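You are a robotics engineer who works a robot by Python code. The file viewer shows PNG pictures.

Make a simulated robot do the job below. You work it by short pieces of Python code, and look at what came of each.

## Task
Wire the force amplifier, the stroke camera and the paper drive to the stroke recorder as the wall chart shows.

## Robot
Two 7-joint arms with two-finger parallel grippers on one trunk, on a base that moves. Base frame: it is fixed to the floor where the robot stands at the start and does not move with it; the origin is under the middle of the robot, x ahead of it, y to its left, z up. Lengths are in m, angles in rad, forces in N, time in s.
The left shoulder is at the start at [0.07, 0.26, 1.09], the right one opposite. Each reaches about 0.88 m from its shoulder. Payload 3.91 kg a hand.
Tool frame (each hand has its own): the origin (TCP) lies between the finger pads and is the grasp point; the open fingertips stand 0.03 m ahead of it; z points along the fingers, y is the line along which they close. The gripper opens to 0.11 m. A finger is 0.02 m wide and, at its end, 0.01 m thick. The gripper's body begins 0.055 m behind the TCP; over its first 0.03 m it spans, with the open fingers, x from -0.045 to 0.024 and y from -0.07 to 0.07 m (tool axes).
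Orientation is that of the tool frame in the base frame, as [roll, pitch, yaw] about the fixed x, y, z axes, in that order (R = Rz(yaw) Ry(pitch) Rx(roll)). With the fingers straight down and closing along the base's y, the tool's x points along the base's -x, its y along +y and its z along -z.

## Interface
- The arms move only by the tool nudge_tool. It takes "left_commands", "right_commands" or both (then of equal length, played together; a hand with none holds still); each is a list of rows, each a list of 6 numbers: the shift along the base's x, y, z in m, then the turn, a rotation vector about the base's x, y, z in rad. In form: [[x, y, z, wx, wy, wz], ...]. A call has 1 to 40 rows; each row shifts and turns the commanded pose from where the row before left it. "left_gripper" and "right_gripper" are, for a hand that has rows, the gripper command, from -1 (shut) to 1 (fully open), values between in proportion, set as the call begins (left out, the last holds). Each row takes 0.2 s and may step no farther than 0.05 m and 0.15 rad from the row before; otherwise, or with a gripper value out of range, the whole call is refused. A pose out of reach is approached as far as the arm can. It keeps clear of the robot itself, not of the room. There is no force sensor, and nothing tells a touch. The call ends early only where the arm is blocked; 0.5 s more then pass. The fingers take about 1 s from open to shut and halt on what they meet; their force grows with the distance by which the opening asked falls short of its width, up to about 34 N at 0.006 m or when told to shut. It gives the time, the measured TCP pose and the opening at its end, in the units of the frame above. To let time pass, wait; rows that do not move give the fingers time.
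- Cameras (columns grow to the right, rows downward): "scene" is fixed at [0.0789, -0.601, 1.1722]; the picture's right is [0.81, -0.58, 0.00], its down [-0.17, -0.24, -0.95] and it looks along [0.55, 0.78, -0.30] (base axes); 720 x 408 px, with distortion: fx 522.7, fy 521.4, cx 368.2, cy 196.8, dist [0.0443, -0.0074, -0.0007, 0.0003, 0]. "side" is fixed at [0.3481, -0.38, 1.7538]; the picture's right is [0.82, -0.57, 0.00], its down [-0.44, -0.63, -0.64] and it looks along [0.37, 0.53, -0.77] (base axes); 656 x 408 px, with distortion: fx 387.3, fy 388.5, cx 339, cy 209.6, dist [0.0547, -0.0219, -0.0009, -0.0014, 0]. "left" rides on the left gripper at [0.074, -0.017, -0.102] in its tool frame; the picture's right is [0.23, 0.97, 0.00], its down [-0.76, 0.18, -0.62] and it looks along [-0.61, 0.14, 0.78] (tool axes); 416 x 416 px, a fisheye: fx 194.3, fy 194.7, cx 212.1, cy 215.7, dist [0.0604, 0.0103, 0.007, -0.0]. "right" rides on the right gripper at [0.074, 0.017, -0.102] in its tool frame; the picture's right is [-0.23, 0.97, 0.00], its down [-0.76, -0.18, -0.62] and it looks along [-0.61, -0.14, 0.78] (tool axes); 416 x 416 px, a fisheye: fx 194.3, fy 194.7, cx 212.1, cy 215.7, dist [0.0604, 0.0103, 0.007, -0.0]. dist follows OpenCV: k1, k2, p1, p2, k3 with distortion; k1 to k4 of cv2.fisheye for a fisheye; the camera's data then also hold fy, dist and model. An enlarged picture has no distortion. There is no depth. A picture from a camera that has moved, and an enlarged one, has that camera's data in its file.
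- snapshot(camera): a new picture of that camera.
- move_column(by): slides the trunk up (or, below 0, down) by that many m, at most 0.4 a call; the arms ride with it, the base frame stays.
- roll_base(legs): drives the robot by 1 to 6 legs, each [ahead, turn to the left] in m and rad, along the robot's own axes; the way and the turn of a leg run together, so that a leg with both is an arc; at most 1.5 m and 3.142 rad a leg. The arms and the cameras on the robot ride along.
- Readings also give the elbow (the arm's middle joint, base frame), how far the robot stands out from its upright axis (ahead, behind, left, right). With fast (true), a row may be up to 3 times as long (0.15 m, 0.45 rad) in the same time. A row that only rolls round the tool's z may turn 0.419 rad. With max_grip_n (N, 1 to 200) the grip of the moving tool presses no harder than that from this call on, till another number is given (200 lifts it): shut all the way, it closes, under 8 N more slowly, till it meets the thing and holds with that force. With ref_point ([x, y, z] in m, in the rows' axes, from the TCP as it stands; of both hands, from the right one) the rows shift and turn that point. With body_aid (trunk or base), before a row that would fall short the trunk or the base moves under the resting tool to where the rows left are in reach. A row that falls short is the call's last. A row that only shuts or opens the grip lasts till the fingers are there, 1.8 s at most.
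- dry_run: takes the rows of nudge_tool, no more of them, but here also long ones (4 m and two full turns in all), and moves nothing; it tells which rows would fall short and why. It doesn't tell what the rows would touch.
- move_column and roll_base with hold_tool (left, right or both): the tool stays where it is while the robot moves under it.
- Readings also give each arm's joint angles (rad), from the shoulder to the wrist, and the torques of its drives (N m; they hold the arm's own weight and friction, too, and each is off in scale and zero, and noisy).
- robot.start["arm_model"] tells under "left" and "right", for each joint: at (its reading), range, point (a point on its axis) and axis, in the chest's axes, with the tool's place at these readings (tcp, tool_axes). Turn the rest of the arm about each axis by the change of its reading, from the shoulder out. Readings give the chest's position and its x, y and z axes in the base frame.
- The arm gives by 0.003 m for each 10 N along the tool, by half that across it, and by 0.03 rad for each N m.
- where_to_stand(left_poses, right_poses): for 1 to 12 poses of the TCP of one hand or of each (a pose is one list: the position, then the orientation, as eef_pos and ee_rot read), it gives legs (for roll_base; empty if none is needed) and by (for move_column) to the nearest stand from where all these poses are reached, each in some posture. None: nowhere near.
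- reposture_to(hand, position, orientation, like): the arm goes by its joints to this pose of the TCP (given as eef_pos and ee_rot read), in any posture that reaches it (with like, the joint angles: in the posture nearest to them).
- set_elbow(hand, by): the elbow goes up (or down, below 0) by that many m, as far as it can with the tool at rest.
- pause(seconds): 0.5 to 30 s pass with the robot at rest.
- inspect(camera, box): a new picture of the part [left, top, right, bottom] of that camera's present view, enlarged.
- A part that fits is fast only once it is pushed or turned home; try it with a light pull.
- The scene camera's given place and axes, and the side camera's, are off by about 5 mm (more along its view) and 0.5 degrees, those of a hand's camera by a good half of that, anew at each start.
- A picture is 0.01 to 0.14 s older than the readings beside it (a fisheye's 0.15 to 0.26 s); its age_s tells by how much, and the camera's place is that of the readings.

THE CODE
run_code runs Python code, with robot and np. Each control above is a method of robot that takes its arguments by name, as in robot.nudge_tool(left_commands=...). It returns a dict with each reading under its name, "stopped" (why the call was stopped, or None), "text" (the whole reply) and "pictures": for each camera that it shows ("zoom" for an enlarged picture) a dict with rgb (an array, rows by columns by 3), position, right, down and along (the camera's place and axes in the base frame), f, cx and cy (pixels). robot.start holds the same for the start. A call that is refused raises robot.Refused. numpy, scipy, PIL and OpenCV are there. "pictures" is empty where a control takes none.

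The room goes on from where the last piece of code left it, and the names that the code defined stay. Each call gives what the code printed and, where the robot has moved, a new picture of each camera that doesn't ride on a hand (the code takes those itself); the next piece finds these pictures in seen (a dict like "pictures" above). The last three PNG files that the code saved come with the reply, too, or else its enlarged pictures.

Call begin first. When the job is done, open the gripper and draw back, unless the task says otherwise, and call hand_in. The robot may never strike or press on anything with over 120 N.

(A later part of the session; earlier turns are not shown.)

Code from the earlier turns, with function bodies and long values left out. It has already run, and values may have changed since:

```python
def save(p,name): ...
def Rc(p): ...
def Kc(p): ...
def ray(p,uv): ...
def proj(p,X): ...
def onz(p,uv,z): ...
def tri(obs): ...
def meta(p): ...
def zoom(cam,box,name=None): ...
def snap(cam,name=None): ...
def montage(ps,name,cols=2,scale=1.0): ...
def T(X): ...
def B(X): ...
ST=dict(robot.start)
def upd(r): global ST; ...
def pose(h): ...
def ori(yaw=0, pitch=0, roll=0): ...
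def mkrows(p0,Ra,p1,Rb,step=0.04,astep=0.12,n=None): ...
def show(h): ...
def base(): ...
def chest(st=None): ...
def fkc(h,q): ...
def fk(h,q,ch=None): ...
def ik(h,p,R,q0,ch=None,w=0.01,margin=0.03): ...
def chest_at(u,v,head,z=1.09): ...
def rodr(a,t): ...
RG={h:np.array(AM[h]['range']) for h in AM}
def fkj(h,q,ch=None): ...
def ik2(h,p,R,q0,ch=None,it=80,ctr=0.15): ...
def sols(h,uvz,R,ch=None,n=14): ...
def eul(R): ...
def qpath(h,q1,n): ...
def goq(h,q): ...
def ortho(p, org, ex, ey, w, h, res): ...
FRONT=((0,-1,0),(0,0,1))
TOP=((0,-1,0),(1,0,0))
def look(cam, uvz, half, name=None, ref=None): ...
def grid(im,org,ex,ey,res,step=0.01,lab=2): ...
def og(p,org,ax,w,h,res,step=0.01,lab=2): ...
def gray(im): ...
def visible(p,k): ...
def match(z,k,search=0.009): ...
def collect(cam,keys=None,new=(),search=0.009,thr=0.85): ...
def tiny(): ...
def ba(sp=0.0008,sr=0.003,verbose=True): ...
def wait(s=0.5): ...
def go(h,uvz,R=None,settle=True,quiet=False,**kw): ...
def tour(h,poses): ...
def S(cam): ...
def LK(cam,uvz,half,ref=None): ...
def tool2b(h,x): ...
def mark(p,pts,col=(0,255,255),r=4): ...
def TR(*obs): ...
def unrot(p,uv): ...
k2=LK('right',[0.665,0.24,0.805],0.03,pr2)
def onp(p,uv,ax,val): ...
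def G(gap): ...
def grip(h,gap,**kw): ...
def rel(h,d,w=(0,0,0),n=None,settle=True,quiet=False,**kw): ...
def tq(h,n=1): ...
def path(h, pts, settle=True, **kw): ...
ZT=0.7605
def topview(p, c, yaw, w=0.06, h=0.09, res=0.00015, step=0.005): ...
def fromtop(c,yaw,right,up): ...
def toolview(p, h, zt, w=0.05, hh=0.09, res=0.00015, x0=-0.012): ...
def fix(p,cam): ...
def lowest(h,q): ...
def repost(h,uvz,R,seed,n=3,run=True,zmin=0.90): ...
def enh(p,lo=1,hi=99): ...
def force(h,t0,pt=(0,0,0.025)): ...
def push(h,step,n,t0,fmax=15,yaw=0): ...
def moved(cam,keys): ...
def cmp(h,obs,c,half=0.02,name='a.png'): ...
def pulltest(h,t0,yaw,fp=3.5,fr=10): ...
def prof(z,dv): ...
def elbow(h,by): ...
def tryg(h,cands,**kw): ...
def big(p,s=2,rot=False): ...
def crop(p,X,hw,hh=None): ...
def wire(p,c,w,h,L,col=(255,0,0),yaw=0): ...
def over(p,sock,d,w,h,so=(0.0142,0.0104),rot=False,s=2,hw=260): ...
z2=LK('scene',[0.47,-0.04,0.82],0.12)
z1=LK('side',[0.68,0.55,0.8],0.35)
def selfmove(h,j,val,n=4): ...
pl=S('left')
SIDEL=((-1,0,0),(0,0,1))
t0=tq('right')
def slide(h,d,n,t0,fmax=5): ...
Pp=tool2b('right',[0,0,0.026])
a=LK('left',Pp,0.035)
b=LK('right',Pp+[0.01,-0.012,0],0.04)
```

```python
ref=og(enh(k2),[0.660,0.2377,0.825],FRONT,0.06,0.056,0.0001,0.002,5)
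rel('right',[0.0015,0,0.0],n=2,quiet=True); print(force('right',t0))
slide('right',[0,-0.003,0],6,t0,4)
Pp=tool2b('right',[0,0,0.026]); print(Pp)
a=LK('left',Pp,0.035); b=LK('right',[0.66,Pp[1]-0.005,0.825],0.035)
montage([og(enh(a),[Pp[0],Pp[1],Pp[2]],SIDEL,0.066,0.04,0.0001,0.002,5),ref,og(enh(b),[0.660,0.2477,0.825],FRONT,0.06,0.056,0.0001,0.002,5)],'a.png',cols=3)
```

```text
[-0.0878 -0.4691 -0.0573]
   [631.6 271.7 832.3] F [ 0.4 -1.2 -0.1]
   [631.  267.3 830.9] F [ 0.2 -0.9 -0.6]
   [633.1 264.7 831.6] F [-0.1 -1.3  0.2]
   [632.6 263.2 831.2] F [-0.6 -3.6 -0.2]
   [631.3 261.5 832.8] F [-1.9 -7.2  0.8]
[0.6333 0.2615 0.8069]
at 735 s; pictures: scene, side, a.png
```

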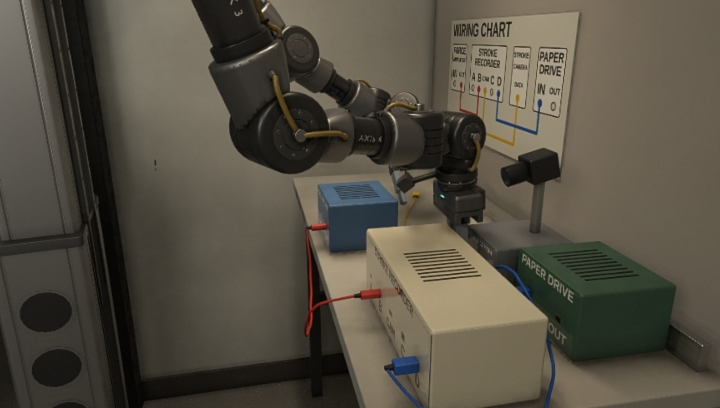

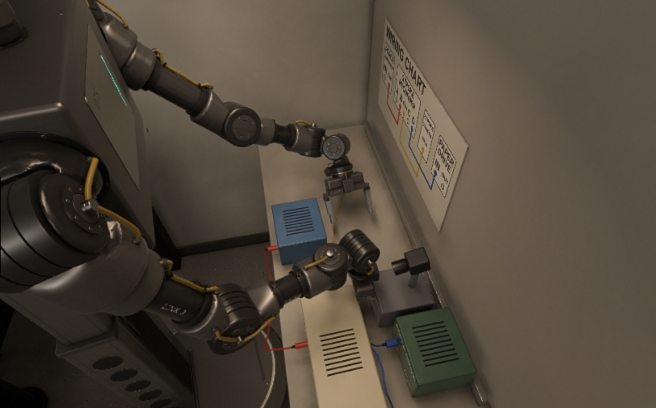

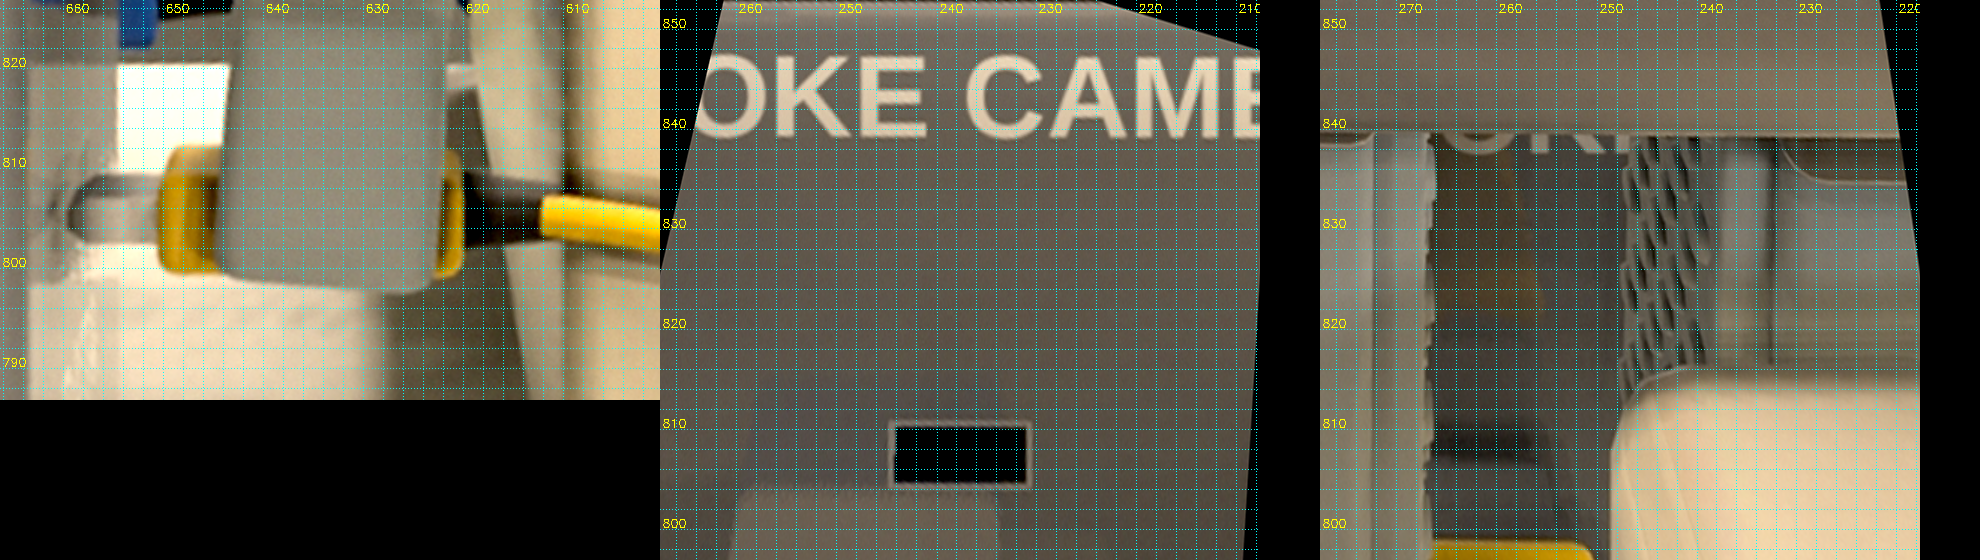

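```python
slide('right',[0,0.004,0],2,t0,99)
t0=tq('right')
def gapview():
    Pp=tool2b('right',[0,0,0.026]); a=LK('left',Pp,0.03)
    return og(enh(a),[0.635,Pp[1],0.806],SIDEL,0.066,0.03,0.00007,0.002,5)
i1=gapview()
slide('right',[0.0006,0,0],4,t0,1.8)
i2=gapview()
montage([i1,i2],'a.png',cols=2)
```

```text
[631.4 263.7 831.8] F [-0.7 -3.3 -0.8]
   [632.1 267.1 830.8] F [-0.3 -0.7  0.7]
   [632.6 265.8 830.8] F [ 0.4 -0.3 -1.2]
   [633.3 266.1 832.3] F [ 0.6  0.  -1.3]
   [633.2 266.2 832.3] F [ 0.3 -0.8 -1. ]
   [633.6 265.9 832.4] F [ 2.7  0.6 -1.6]
at 742 s; pictures: scene, side, a.png
```

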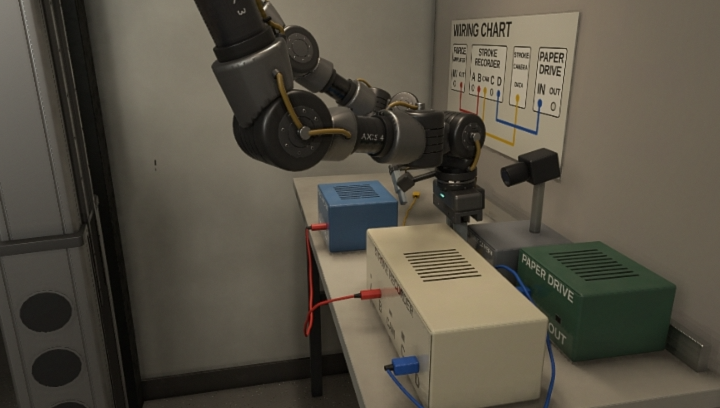

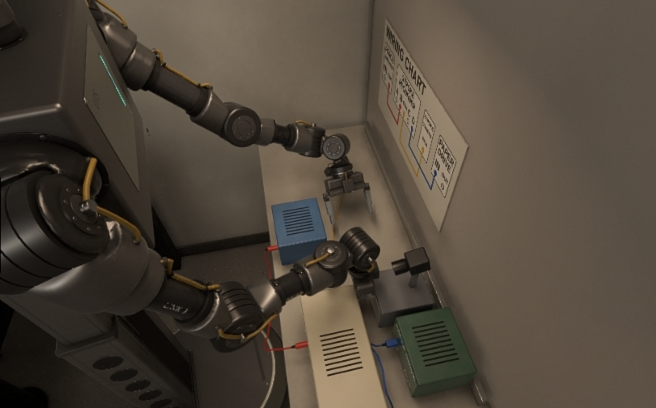

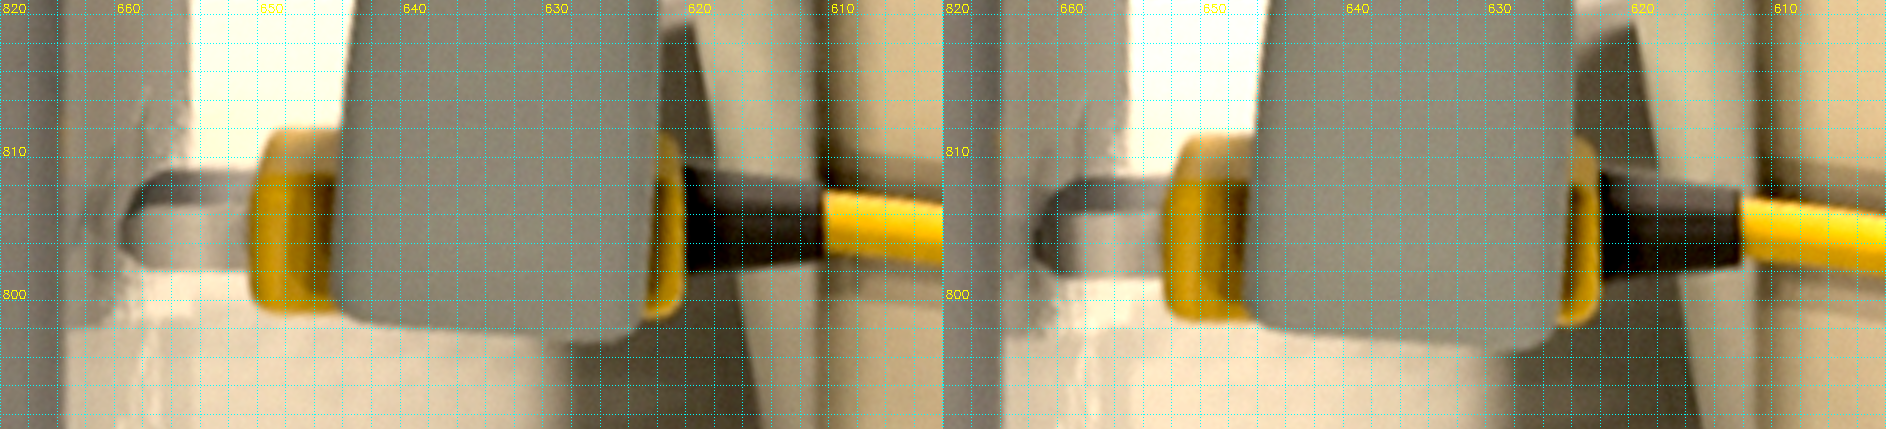

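```python
rel('right',[-0.0005,0,0.0005],n=2,quiet=True); print(force('right',t0))
slide('right',[0,-0.002,0],7,t0,6)
i2=gapview()
montage([i2],'a.png',cols=1)
```

```text
[ 3.3747 -0.3642 -0.4703]
   [633.9 264.5 830.8] F [ 3.1 -1.3 -1.5]
   [633.4 265.1 832.8] F [ 3.  -1.7 -1.6]
   [632.9 262.9 831.3] F [ 2.8 -3.5 -0.6]
   [634.3 261.8 831.7] F [ 1.6 -5.8  0.7]
at 748 s; pictures: scene, side, a.png
```

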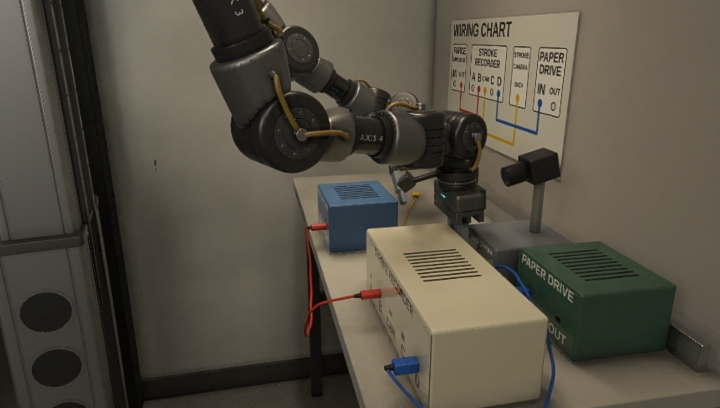

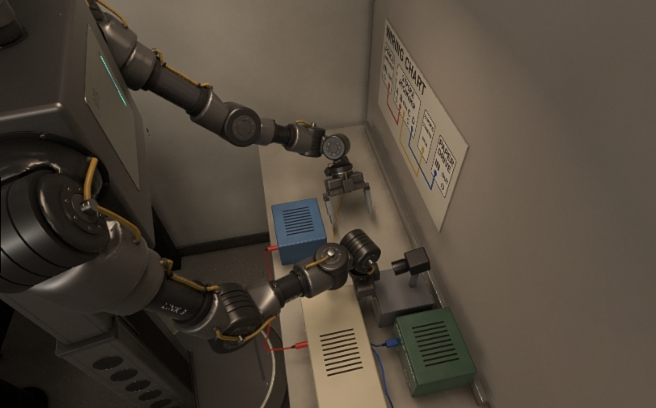

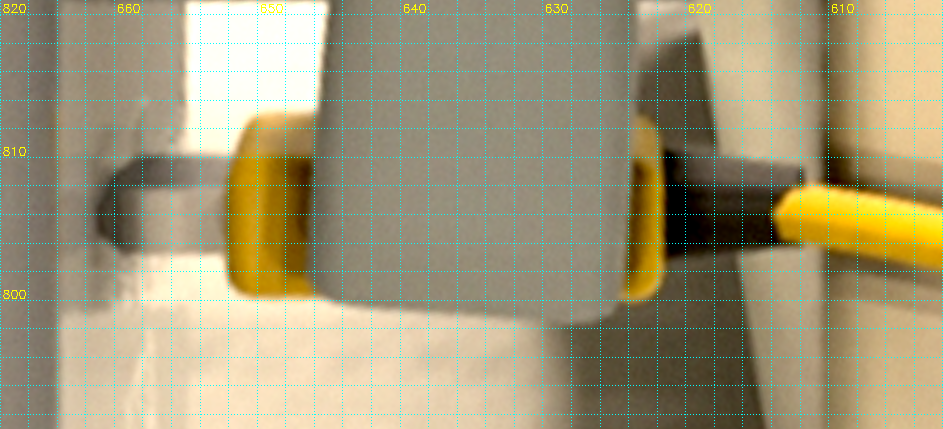

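```python
rel('right',[-0.0005,0,0],n=2,quiet=True)
slide('right',[0,-0.0015,0],8,t0,10)
i2=gapview(); z=LK('left',[0.60,0.30,0.79],0.09)
montage([i2,np.rot90(z['rgb'],2)],'a.png',cols=2)
```

```text
[634.4 261.3 832. ] F [ 2.1 -7.2 -0.1]
   [634.5 260.6 834.1] F [ 1.4 -8.6 -0.3]
   [634.1 260.5 832.6] F [  0.5 -10.    0.6]
   [634.5 260.2 833.8] F [  1.6 -11.8   1. ]
at 758 s; pictures: scene, side, a.png
```

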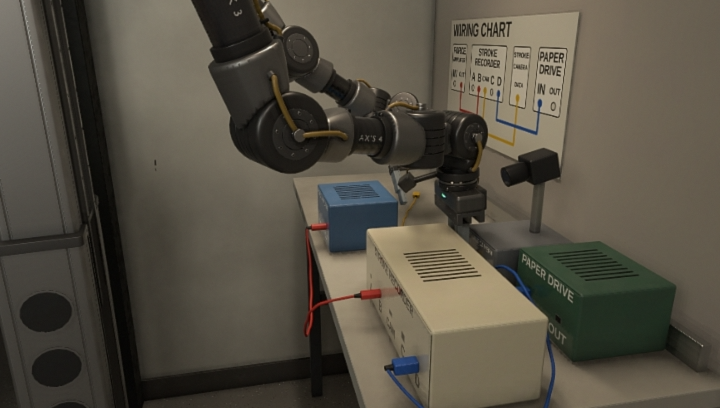

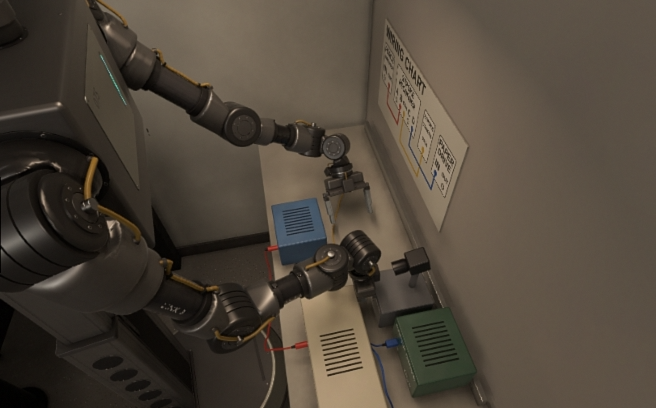

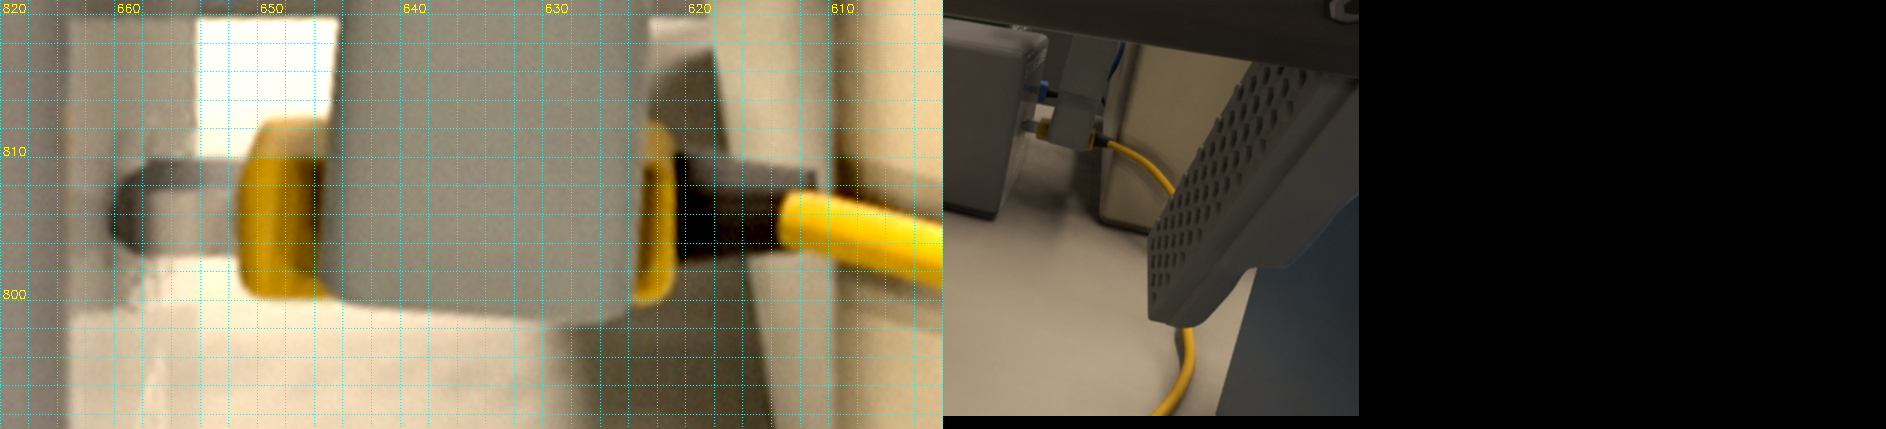

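```python
rel('right',[0,0.008,0],n=3,quiet=True); print(force('right',t0))
rel('right',[-0.003,0.006,0],n=3,quiet=True); print(force('right',t0))
rel('right',[-0.004,0.045,0.0],n=5); print(force('right',t0))
zb=LK('right',tool2b('right',[-0.005,0,0.02]),0.035)
i2=gapview()
z=LK('side',[0.70,0.78,ZT],0.09)
montage([toolview(zb,'right',0.0215,hh=0.06,x0=-0.005),i2,z],'a.png',cols=2)
moved('side',['a1','a4']); moved('scene',['v2','v4'])
```

```text
[ 1.166  -3.7005 -0.4245]
[ 0.3053 -0.1737 -0.4069]
right uvz [0.6272 0.3121 0.8328] zyx [-0.1839 -0.0339  4.068 ] gap 0.0168 q [0.304, -0.086, -0.37, 1.211, 0.061, -1.464, 0.471] elbow [0.3437 0.1638 1.0663] t 762.7
[-0.005   0.8586 -0.4804]
a1 [ 0.1 -0.   0. ] 0.99; a4 None 0; 
v2 [0.1 0.  0. ] 0.98; v4 [ 0.1 -0.1  0. ] 0.98;
at 763 s; pictures: scene, side, a.png
```

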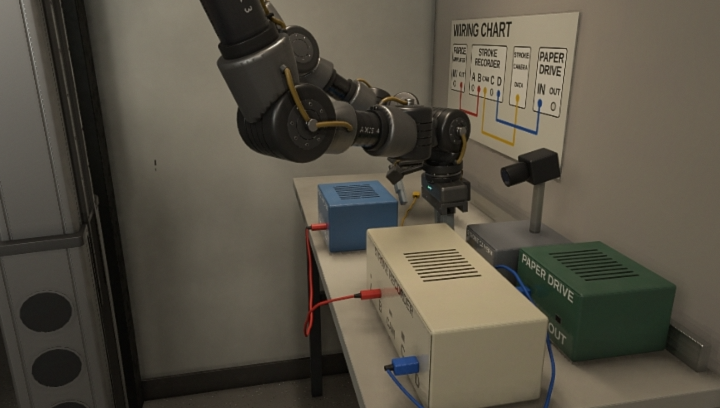

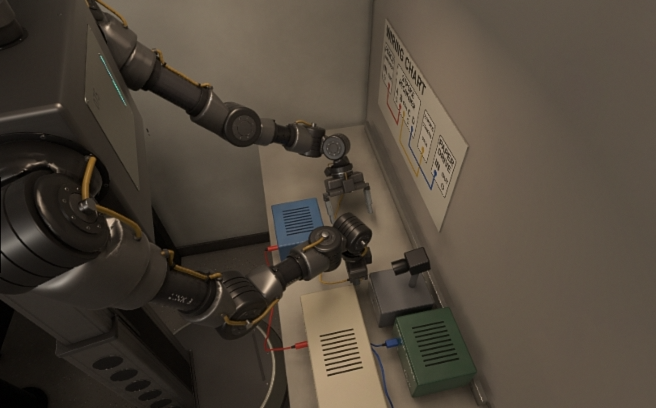

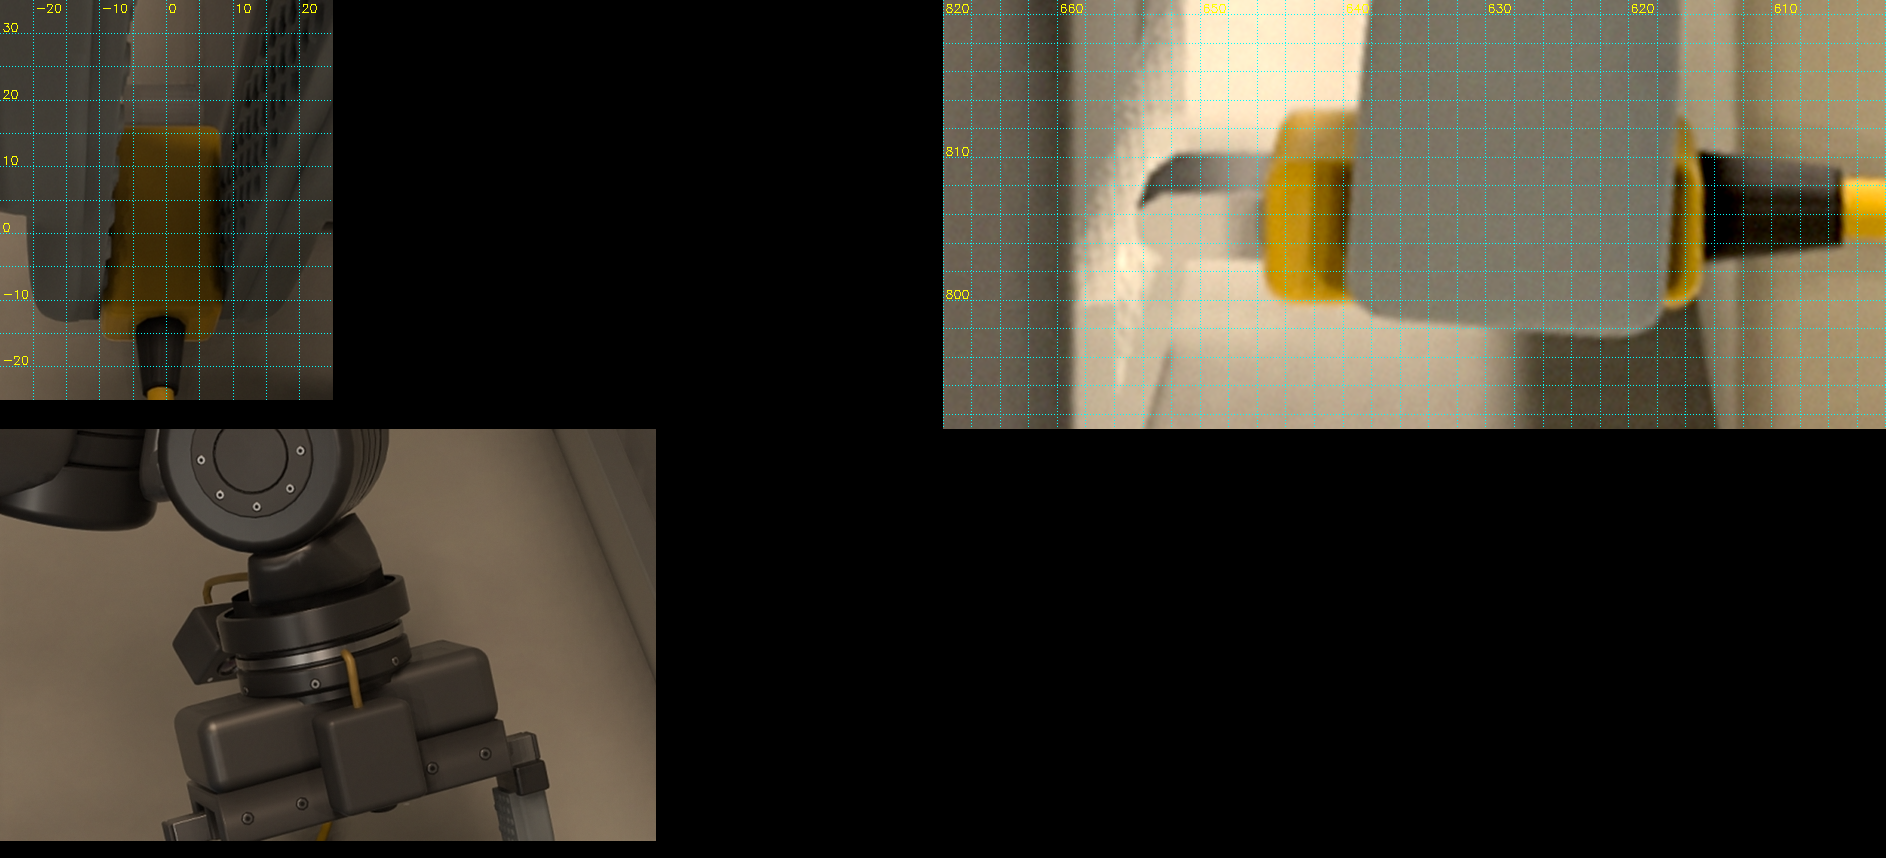

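```python
tryg('left',[([0.64,0.66,0.93],ori(-65,28))],step=0.025)
tryg('left',[([0.56,0.74,0.95],ori(-20,20))],step=0.025)
tryg('right',[([0.61,0.32,0.915],ori(-30,6)),([0.61,0.32,0.915],ori(-15,8))],step=0.015,astep=0.08)
z1=LK('side',[0.66,0.55,ZT],0.25)
tryg('right',[([0.595,0.16,0.92],ori(-55,8)),([0.595,0.16,0.92],ori(-40,10))],step=0.015,astep=0.08)
z2=LK('side',[0.66,0.45,ZT],0.25)
montage([z1,z2],'a.png')
```

```text
left uvz [0.6395 0.6595 0.9295] zyx [-64.9352  -0.2321  28.1325] gap 0.1099 q [0.621, -0.18, 0.929, 1.103, -1.257, -1.723, -0.73] elbow [0.3719 0.6044 1.123 ] t 765.2
no: [0.56, 0.74, 0.95] left hand would fall short: row 4, 5, 6, 7 (row 4: the arm would meet the robot's body; short by 0.006 m and 0.035 rad; another posture of the arm rea
Traceback (most recent call last):
  File "code124", line 3, in <module>
    tryg('left',[([0.56,0.74,0.95],ori(-20,20))],step=0.025)
    ~~~~^^^^^^^^^^^^^^^^^^^^^^^^^^^^^^^^^^^^^^^^^^^^^^^^^^^^
  File "code83", line 8, in tryg
    raise RuntimeError('none')
RuntimeError: none
at 765 s; pictures: scene, side
```

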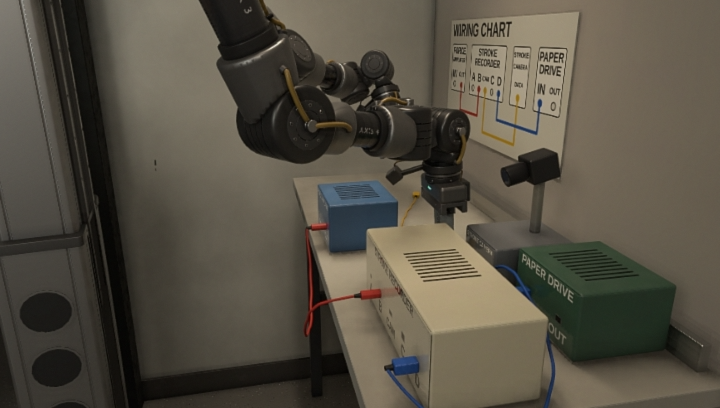

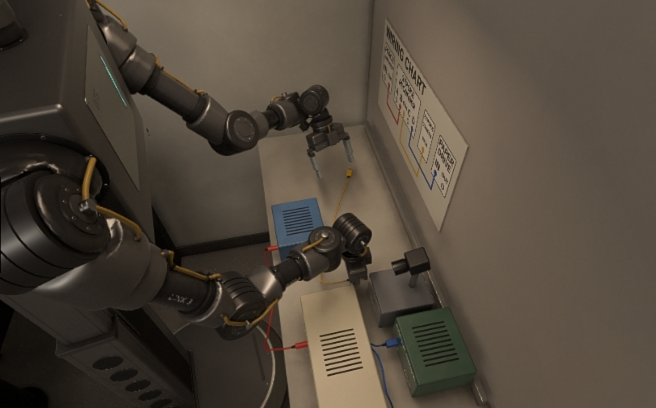

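```python
tryg('right',[([0.61,0.32,0.915],ori(-30,6)),([0.61,0.32,0.915],ori(-15,8))],step=0.015,astep=0.08)
z1=LK('side',[0.66,0.55,ZT],0.25)
tryg('right',[([0.595,0.16,0.92],ori(-55,8)),([0.595,0.16,0.92],ori(-40,10))],step=0.015,astep=0.08)
z2=LK('side',[0.66,0.45,ZT],0.25)
montage([z1,z2],'a.png')
```

```text
right uvz [0.6102 0.319  0.9159] zyx [-30.0026  -0.2617   5.9588] gap 0.0168 q [0.326, -0.016, -0.602, 1.501, 0.367, -1.765, 0.899] elbow [0.3518 0.1406 1.0658] t 767.6
right uvz [0.596  0.1596 0.9191] zyx [-55.0581   0.0904   8.0214] gap 0.0168 q [0.178, 0.218, -0.443, 1.747, 0.515, -1.843, 1.028] elbow [0.316  0.0442 1.0523] t 771.0
at 771 s; pictures: scene, side, a.png
```

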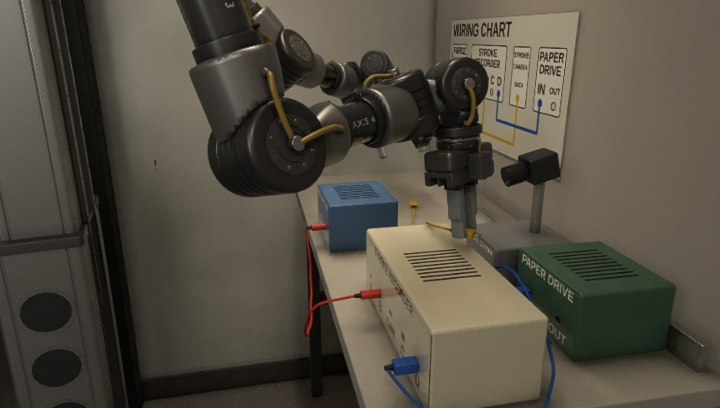

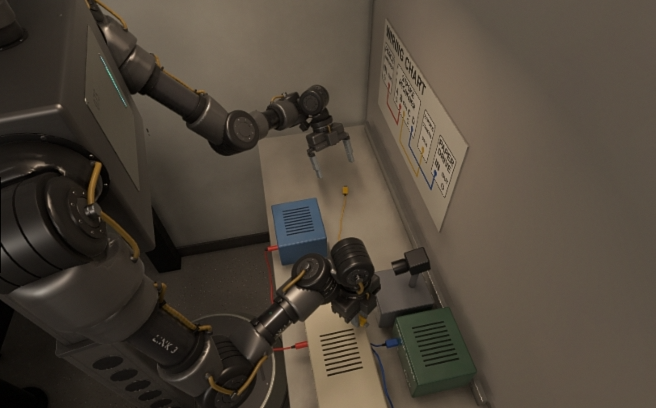

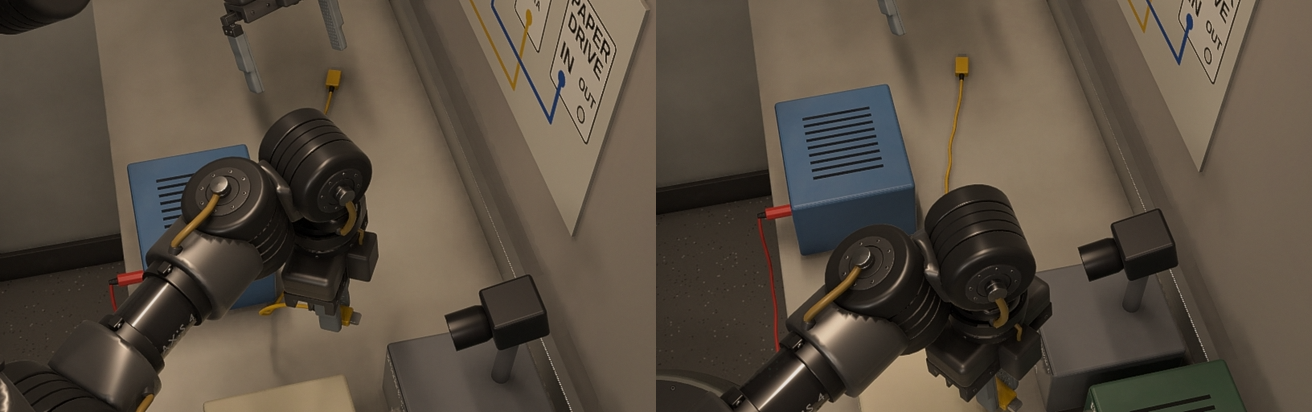

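```python
import inspect as _i
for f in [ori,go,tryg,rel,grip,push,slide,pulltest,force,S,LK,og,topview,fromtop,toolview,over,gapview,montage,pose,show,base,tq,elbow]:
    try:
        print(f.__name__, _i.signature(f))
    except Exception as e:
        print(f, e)
wait(0.6)
show()
```

```text
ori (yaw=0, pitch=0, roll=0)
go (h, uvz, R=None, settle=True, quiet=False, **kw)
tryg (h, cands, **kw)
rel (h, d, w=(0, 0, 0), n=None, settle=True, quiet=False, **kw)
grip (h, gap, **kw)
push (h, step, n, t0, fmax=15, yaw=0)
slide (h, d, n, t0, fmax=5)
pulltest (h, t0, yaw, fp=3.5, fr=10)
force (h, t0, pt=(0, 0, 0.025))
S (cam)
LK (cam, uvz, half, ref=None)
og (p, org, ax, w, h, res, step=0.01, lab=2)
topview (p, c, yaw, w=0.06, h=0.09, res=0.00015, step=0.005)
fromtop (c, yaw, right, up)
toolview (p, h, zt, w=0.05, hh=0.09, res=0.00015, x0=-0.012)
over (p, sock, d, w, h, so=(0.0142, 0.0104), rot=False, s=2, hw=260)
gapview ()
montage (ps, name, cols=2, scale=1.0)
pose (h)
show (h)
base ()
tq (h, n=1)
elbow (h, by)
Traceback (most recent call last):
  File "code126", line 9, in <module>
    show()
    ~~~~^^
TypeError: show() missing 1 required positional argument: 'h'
at 772 s; pictures: scene, side
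```

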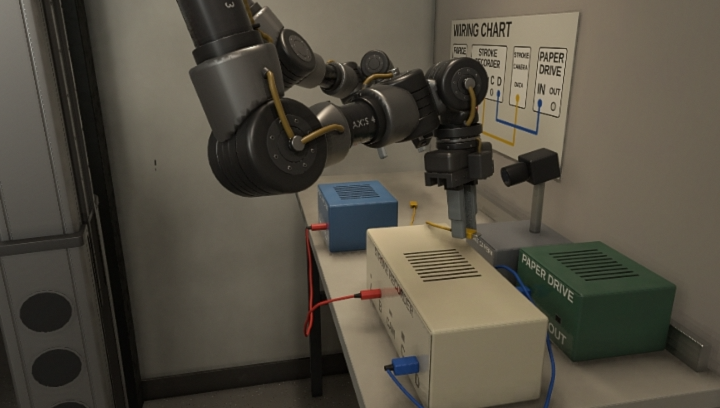

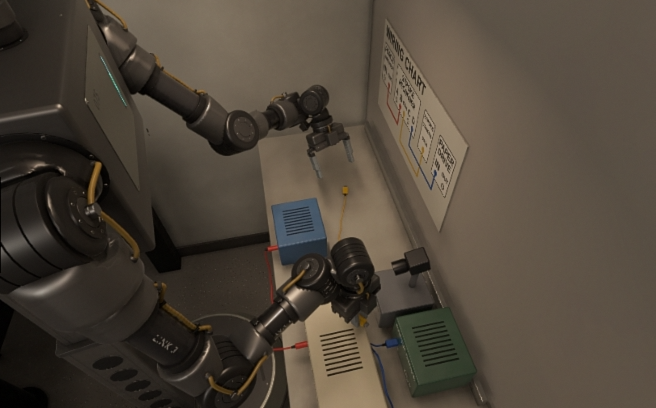

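```python
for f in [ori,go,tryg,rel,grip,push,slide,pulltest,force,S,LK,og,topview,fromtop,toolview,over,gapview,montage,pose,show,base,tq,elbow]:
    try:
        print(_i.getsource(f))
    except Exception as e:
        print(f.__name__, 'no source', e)
show('right'); show('left'); base()
```

```text
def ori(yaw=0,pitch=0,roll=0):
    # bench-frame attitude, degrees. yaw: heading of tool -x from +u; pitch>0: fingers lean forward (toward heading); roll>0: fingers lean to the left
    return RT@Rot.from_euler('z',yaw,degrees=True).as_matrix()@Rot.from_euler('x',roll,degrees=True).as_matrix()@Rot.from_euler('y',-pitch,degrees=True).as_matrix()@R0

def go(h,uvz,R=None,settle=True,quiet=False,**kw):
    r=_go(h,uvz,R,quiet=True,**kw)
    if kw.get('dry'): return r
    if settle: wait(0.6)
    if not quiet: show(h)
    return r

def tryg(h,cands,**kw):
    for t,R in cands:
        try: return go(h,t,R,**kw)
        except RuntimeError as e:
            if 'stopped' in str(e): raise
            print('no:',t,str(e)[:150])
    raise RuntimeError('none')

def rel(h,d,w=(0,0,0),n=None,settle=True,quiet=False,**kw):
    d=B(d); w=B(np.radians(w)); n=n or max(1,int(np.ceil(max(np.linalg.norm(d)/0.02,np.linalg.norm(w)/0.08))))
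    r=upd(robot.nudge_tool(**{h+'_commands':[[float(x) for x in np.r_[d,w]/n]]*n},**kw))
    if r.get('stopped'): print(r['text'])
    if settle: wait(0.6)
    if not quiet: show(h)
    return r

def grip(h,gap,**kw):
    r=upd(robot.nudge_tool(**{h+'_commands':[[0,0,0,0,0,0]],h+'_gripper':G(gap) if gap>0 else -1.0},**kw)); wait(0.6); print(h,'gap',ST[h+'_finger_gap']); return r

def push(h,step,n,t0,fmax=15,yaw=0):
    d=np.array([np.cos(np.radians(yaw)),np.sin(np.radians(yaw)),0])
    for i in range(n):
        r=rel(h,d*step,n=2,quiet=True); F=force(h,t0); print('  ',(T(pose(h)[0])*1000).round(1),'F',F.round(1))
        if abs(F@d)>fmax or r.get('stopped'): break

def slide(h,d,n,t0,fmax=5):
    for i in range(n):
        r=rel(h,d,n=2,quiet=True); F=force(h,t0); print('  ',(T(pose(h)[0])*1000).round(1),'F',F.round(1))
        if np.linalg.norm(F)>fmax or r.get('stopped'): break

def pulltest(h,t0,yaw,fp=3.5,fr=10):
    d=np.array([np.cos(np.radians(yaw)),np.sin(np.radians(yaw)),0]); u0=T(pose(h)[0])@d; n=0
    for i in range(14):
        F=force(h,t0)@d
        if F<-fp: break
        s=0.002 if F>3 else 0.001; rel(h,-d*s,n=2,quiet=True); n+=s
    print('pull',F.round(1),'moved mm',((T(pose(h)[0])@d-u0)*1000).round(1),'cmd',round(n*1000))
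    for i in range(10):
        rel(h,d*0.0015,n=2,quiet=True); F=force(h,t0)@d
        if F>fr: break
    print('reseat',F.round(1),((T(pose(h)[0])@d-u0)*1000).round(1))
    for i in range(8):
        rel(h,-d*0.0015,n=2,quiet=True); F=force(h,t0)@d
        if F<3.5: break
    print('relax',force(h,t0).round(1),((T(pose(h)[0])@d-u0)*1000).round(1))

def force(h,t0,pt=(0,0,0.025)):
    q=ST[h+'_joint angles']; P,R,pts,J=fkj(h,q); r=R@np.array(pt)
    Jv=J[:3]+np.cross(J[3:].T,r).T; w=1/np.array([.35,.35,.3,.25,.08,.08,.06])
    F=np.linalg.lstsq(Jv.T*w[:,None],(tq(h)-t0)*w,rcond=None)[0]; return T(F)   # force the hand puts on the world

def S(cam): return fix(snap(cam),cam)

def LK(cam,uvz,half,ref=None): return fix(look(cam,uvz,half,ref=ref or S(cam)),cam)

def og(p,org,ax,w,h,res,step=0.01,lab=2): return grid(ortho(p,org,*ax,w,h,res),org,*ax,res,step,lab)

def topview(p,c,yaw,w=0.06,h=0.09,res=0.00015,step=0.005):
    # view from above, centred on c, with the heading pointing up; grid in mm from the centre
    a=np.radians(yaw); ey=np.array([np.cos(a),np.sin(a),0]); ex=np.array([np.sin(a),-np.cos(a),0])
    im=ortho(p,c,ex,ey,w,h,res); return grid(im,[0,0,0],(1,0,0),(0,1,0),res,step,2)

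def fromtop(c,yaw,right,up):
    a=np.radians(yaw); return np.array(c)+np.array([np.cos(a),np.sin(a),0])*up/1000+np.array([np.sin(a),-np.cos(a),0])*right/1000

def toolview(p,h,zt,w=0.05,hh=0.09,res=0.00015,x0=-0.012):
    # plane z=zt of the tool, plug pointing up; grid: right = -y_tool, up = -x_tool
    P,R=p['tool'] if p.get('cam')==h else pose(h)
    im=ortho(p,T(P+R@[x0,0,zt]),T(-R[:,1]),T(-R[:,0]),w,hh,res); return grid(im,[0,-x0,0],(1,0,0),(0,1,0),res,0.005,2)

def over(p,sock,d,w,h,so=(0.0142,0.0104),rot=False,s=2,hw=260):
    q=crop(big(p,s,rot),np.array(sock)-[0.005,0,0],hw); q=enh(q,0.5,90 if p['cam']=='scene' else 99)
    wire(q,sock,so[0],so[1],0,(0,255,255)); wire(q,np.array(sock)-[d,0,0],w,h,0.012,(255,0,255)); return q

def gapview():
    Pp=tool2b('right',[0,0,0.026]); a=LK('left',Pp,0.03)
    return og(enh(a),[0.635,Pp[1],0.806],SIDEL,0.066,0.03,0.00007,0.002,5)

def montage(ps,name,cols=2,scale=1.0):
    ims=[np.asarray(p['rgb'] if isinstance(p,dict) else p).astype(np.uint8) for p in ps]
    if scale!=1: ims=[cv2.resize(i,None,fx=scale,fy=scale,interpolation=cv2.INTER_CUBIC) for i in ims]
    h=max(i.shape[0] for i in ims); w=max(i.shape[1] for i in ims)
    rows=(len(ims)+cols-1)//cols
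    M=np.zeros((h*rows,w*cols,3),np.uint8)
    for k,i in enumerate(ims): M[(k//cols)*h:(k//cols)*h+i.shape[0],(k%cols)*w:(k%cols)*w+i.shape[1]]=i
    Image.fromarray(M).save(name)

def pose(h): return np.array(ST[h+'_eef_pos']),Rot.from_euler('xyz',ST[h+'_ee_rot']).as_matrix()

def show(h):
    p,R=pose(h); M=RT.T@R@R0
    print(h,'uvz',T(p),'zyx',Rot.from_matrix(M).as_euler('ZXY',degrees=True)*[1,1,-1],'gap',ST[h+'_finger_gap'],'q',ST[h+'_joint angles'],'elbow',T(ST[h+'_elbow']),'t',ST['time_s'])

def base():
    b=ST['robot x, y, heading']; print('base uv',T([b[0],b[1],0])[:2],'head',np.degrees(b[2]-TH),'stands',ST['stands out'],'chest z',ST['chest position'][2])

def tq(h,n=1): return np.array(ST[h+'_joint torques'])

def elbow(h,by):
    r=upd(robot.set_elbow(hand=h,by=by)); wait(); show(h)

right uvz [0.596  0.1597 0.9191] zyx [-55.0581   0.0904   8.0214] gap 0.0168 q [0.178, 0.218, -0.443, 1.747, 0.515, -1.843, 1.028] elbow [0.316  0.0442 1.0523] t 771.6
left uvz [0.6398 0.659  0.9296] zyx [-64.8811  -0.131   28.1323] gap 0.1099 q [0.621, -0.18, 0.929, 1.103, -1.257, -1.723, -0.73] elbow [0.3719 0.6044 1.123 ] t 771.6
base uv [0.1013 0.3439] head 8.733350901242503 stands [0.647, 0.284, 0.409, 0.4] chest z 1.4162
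at 772 s; pictures: none, as the robot has not moved
```

```python
ps=S('side'); pl=S('left'); pr=S('right')
a=LK('side',[0.65,0.50,0.77],0.22,ref=ps)
print(TOP)
im=og(enh(a),[0.65,0.50,0.765],TOP,0.55,0.4,0.0006,0.05,1)
montage([im],'a.png',1)
montage([enh(pl),enh(pr)],'b.png',2,2.0)
```

```text
((0, -1, 0), (1, 0, 0))
at 772 s; pictures: a.png, b.png
```

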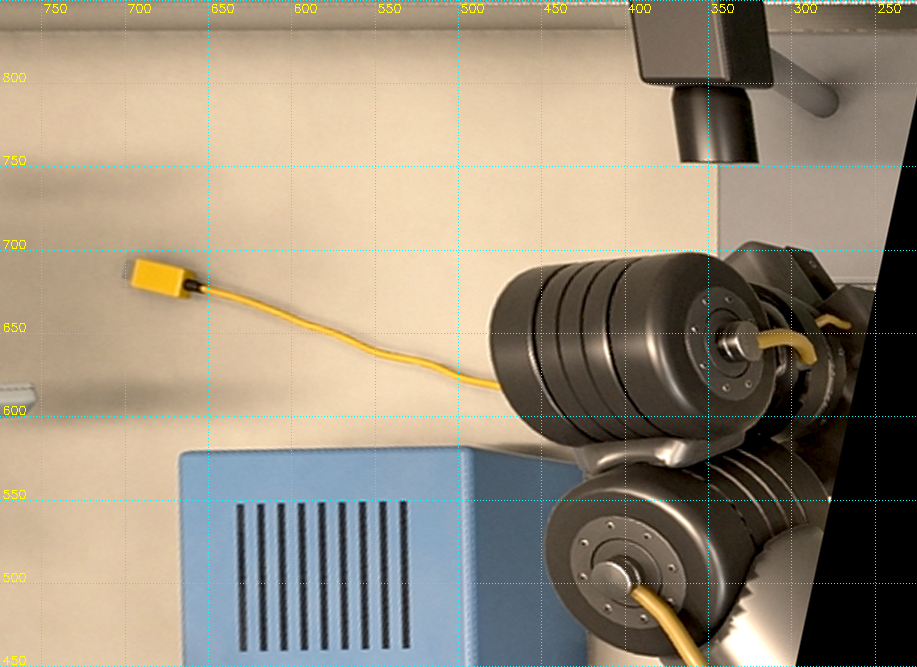

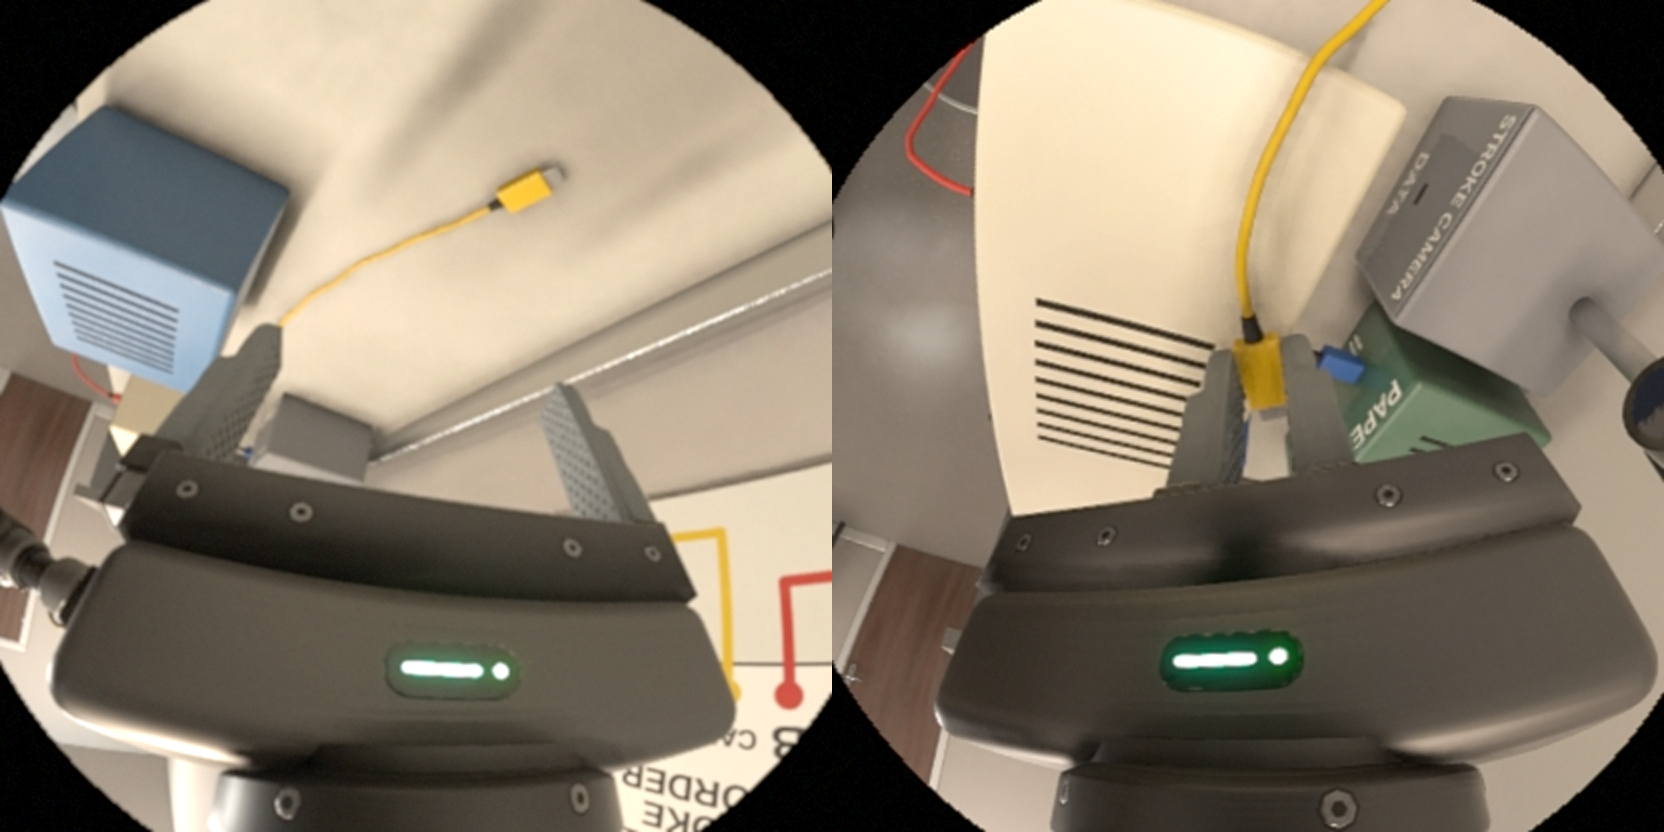

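```python
for t,R in [((0.685,0.68,0.86),ori(-102,4)),((0.685,0.68,0.792),ori(-102,4)),((0.685,0.68,0.792),ori(-102,0)),((0.685,0.68,0.86),ori(78,4)),((0.69,0.42,0.792),ori(-102,4))]:
    try:
        r=go('left',t,R,dry=True); print(t,'ok',str(r.get('text') if isinstance(r,dict) else r)[:300])
    except Exception as e: print(t,'no',str(e)[:400])
```

```text
left (0.685, 0.68, 0.86) every row is in reach
(0.685, 0.68, 0.86) ok True
left (0.685, 0.68, 0.792) left hand would fall short: row 7 (row 7: the arm is stretched; short by 0.022 m and 0.105 rad; the last pose is in reach with the trunk moved by -0.15 m; with body_aid the robot looks for a place from which the rows are in reach)
(0.685, 0.68, 0.792) ok False
left (0.685, 0.68, 0.792) left hand would fall short: row 7 (row 7: the arm is stretched; short by 0.018 m and 0.105 rad; the last pose is in reach with the trunk moved by -0.15 m; with body_aid the robot looks for a place from which the rows are in reach)
(0.685, 0.68, 0.792) ok False
left (0.685, 0.68, 0.86) every row is in reach
(0.685, 0.68, 0.86) ok True
left (0.69, 0.42, 0.792) left hand would fall short: row 7, 8 (row 7: the arm is stretched; short by 0.019 m and 0.052 rad; the last pose is in reach with the trunk moved by -0.2 m; with body_aid the robot looks for a place from which the rows are in reach)
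(0.69, 0.42, 0.792) ok False
at 772 s; pictures: scene, side
```

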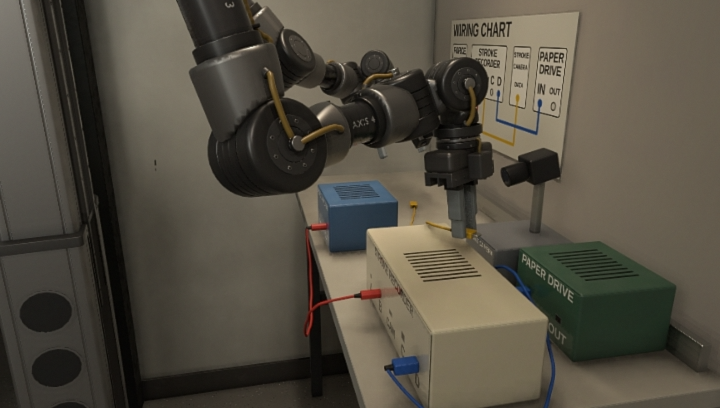

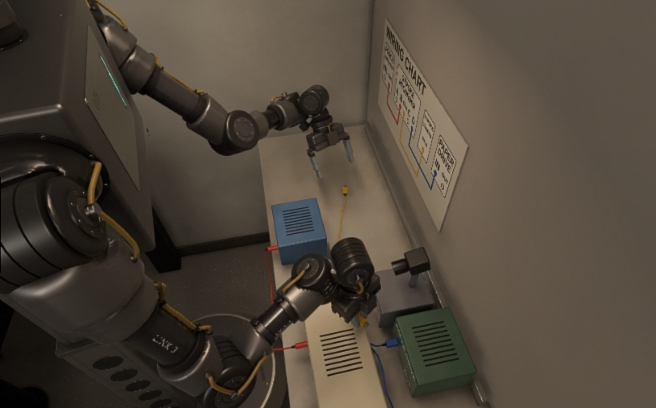

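```python
print(ST['chest position'], T(ST['chest position']))
cp=np.array(ST['chest position']); 
for k in ST:
    if 'chest' in k: print(k,ST[k])
print(RG['right'])
```

```text
[0.2297, 0.2761, 1.4162] [0.1036 0.3439 1.4162]
chest position [0.2297, 0.2761, 1.4162]
chest axes [[0.9689, -0.2473, -0.0002], [0.2473, 0.9689, 0.0], [0.0002, 0.0, 1.0]]
[[-1.1519  2.9671]
 [-0.4014  2.5656]
 [-2.5656  2.5656]
 [ 0.0349  2.5133]
 [-1.4661  1.4661]
 [-2.0071  2.0071]
 [-3.002   3.002 ]]
at 772 s; pictures: none, as the robot has not moved
```

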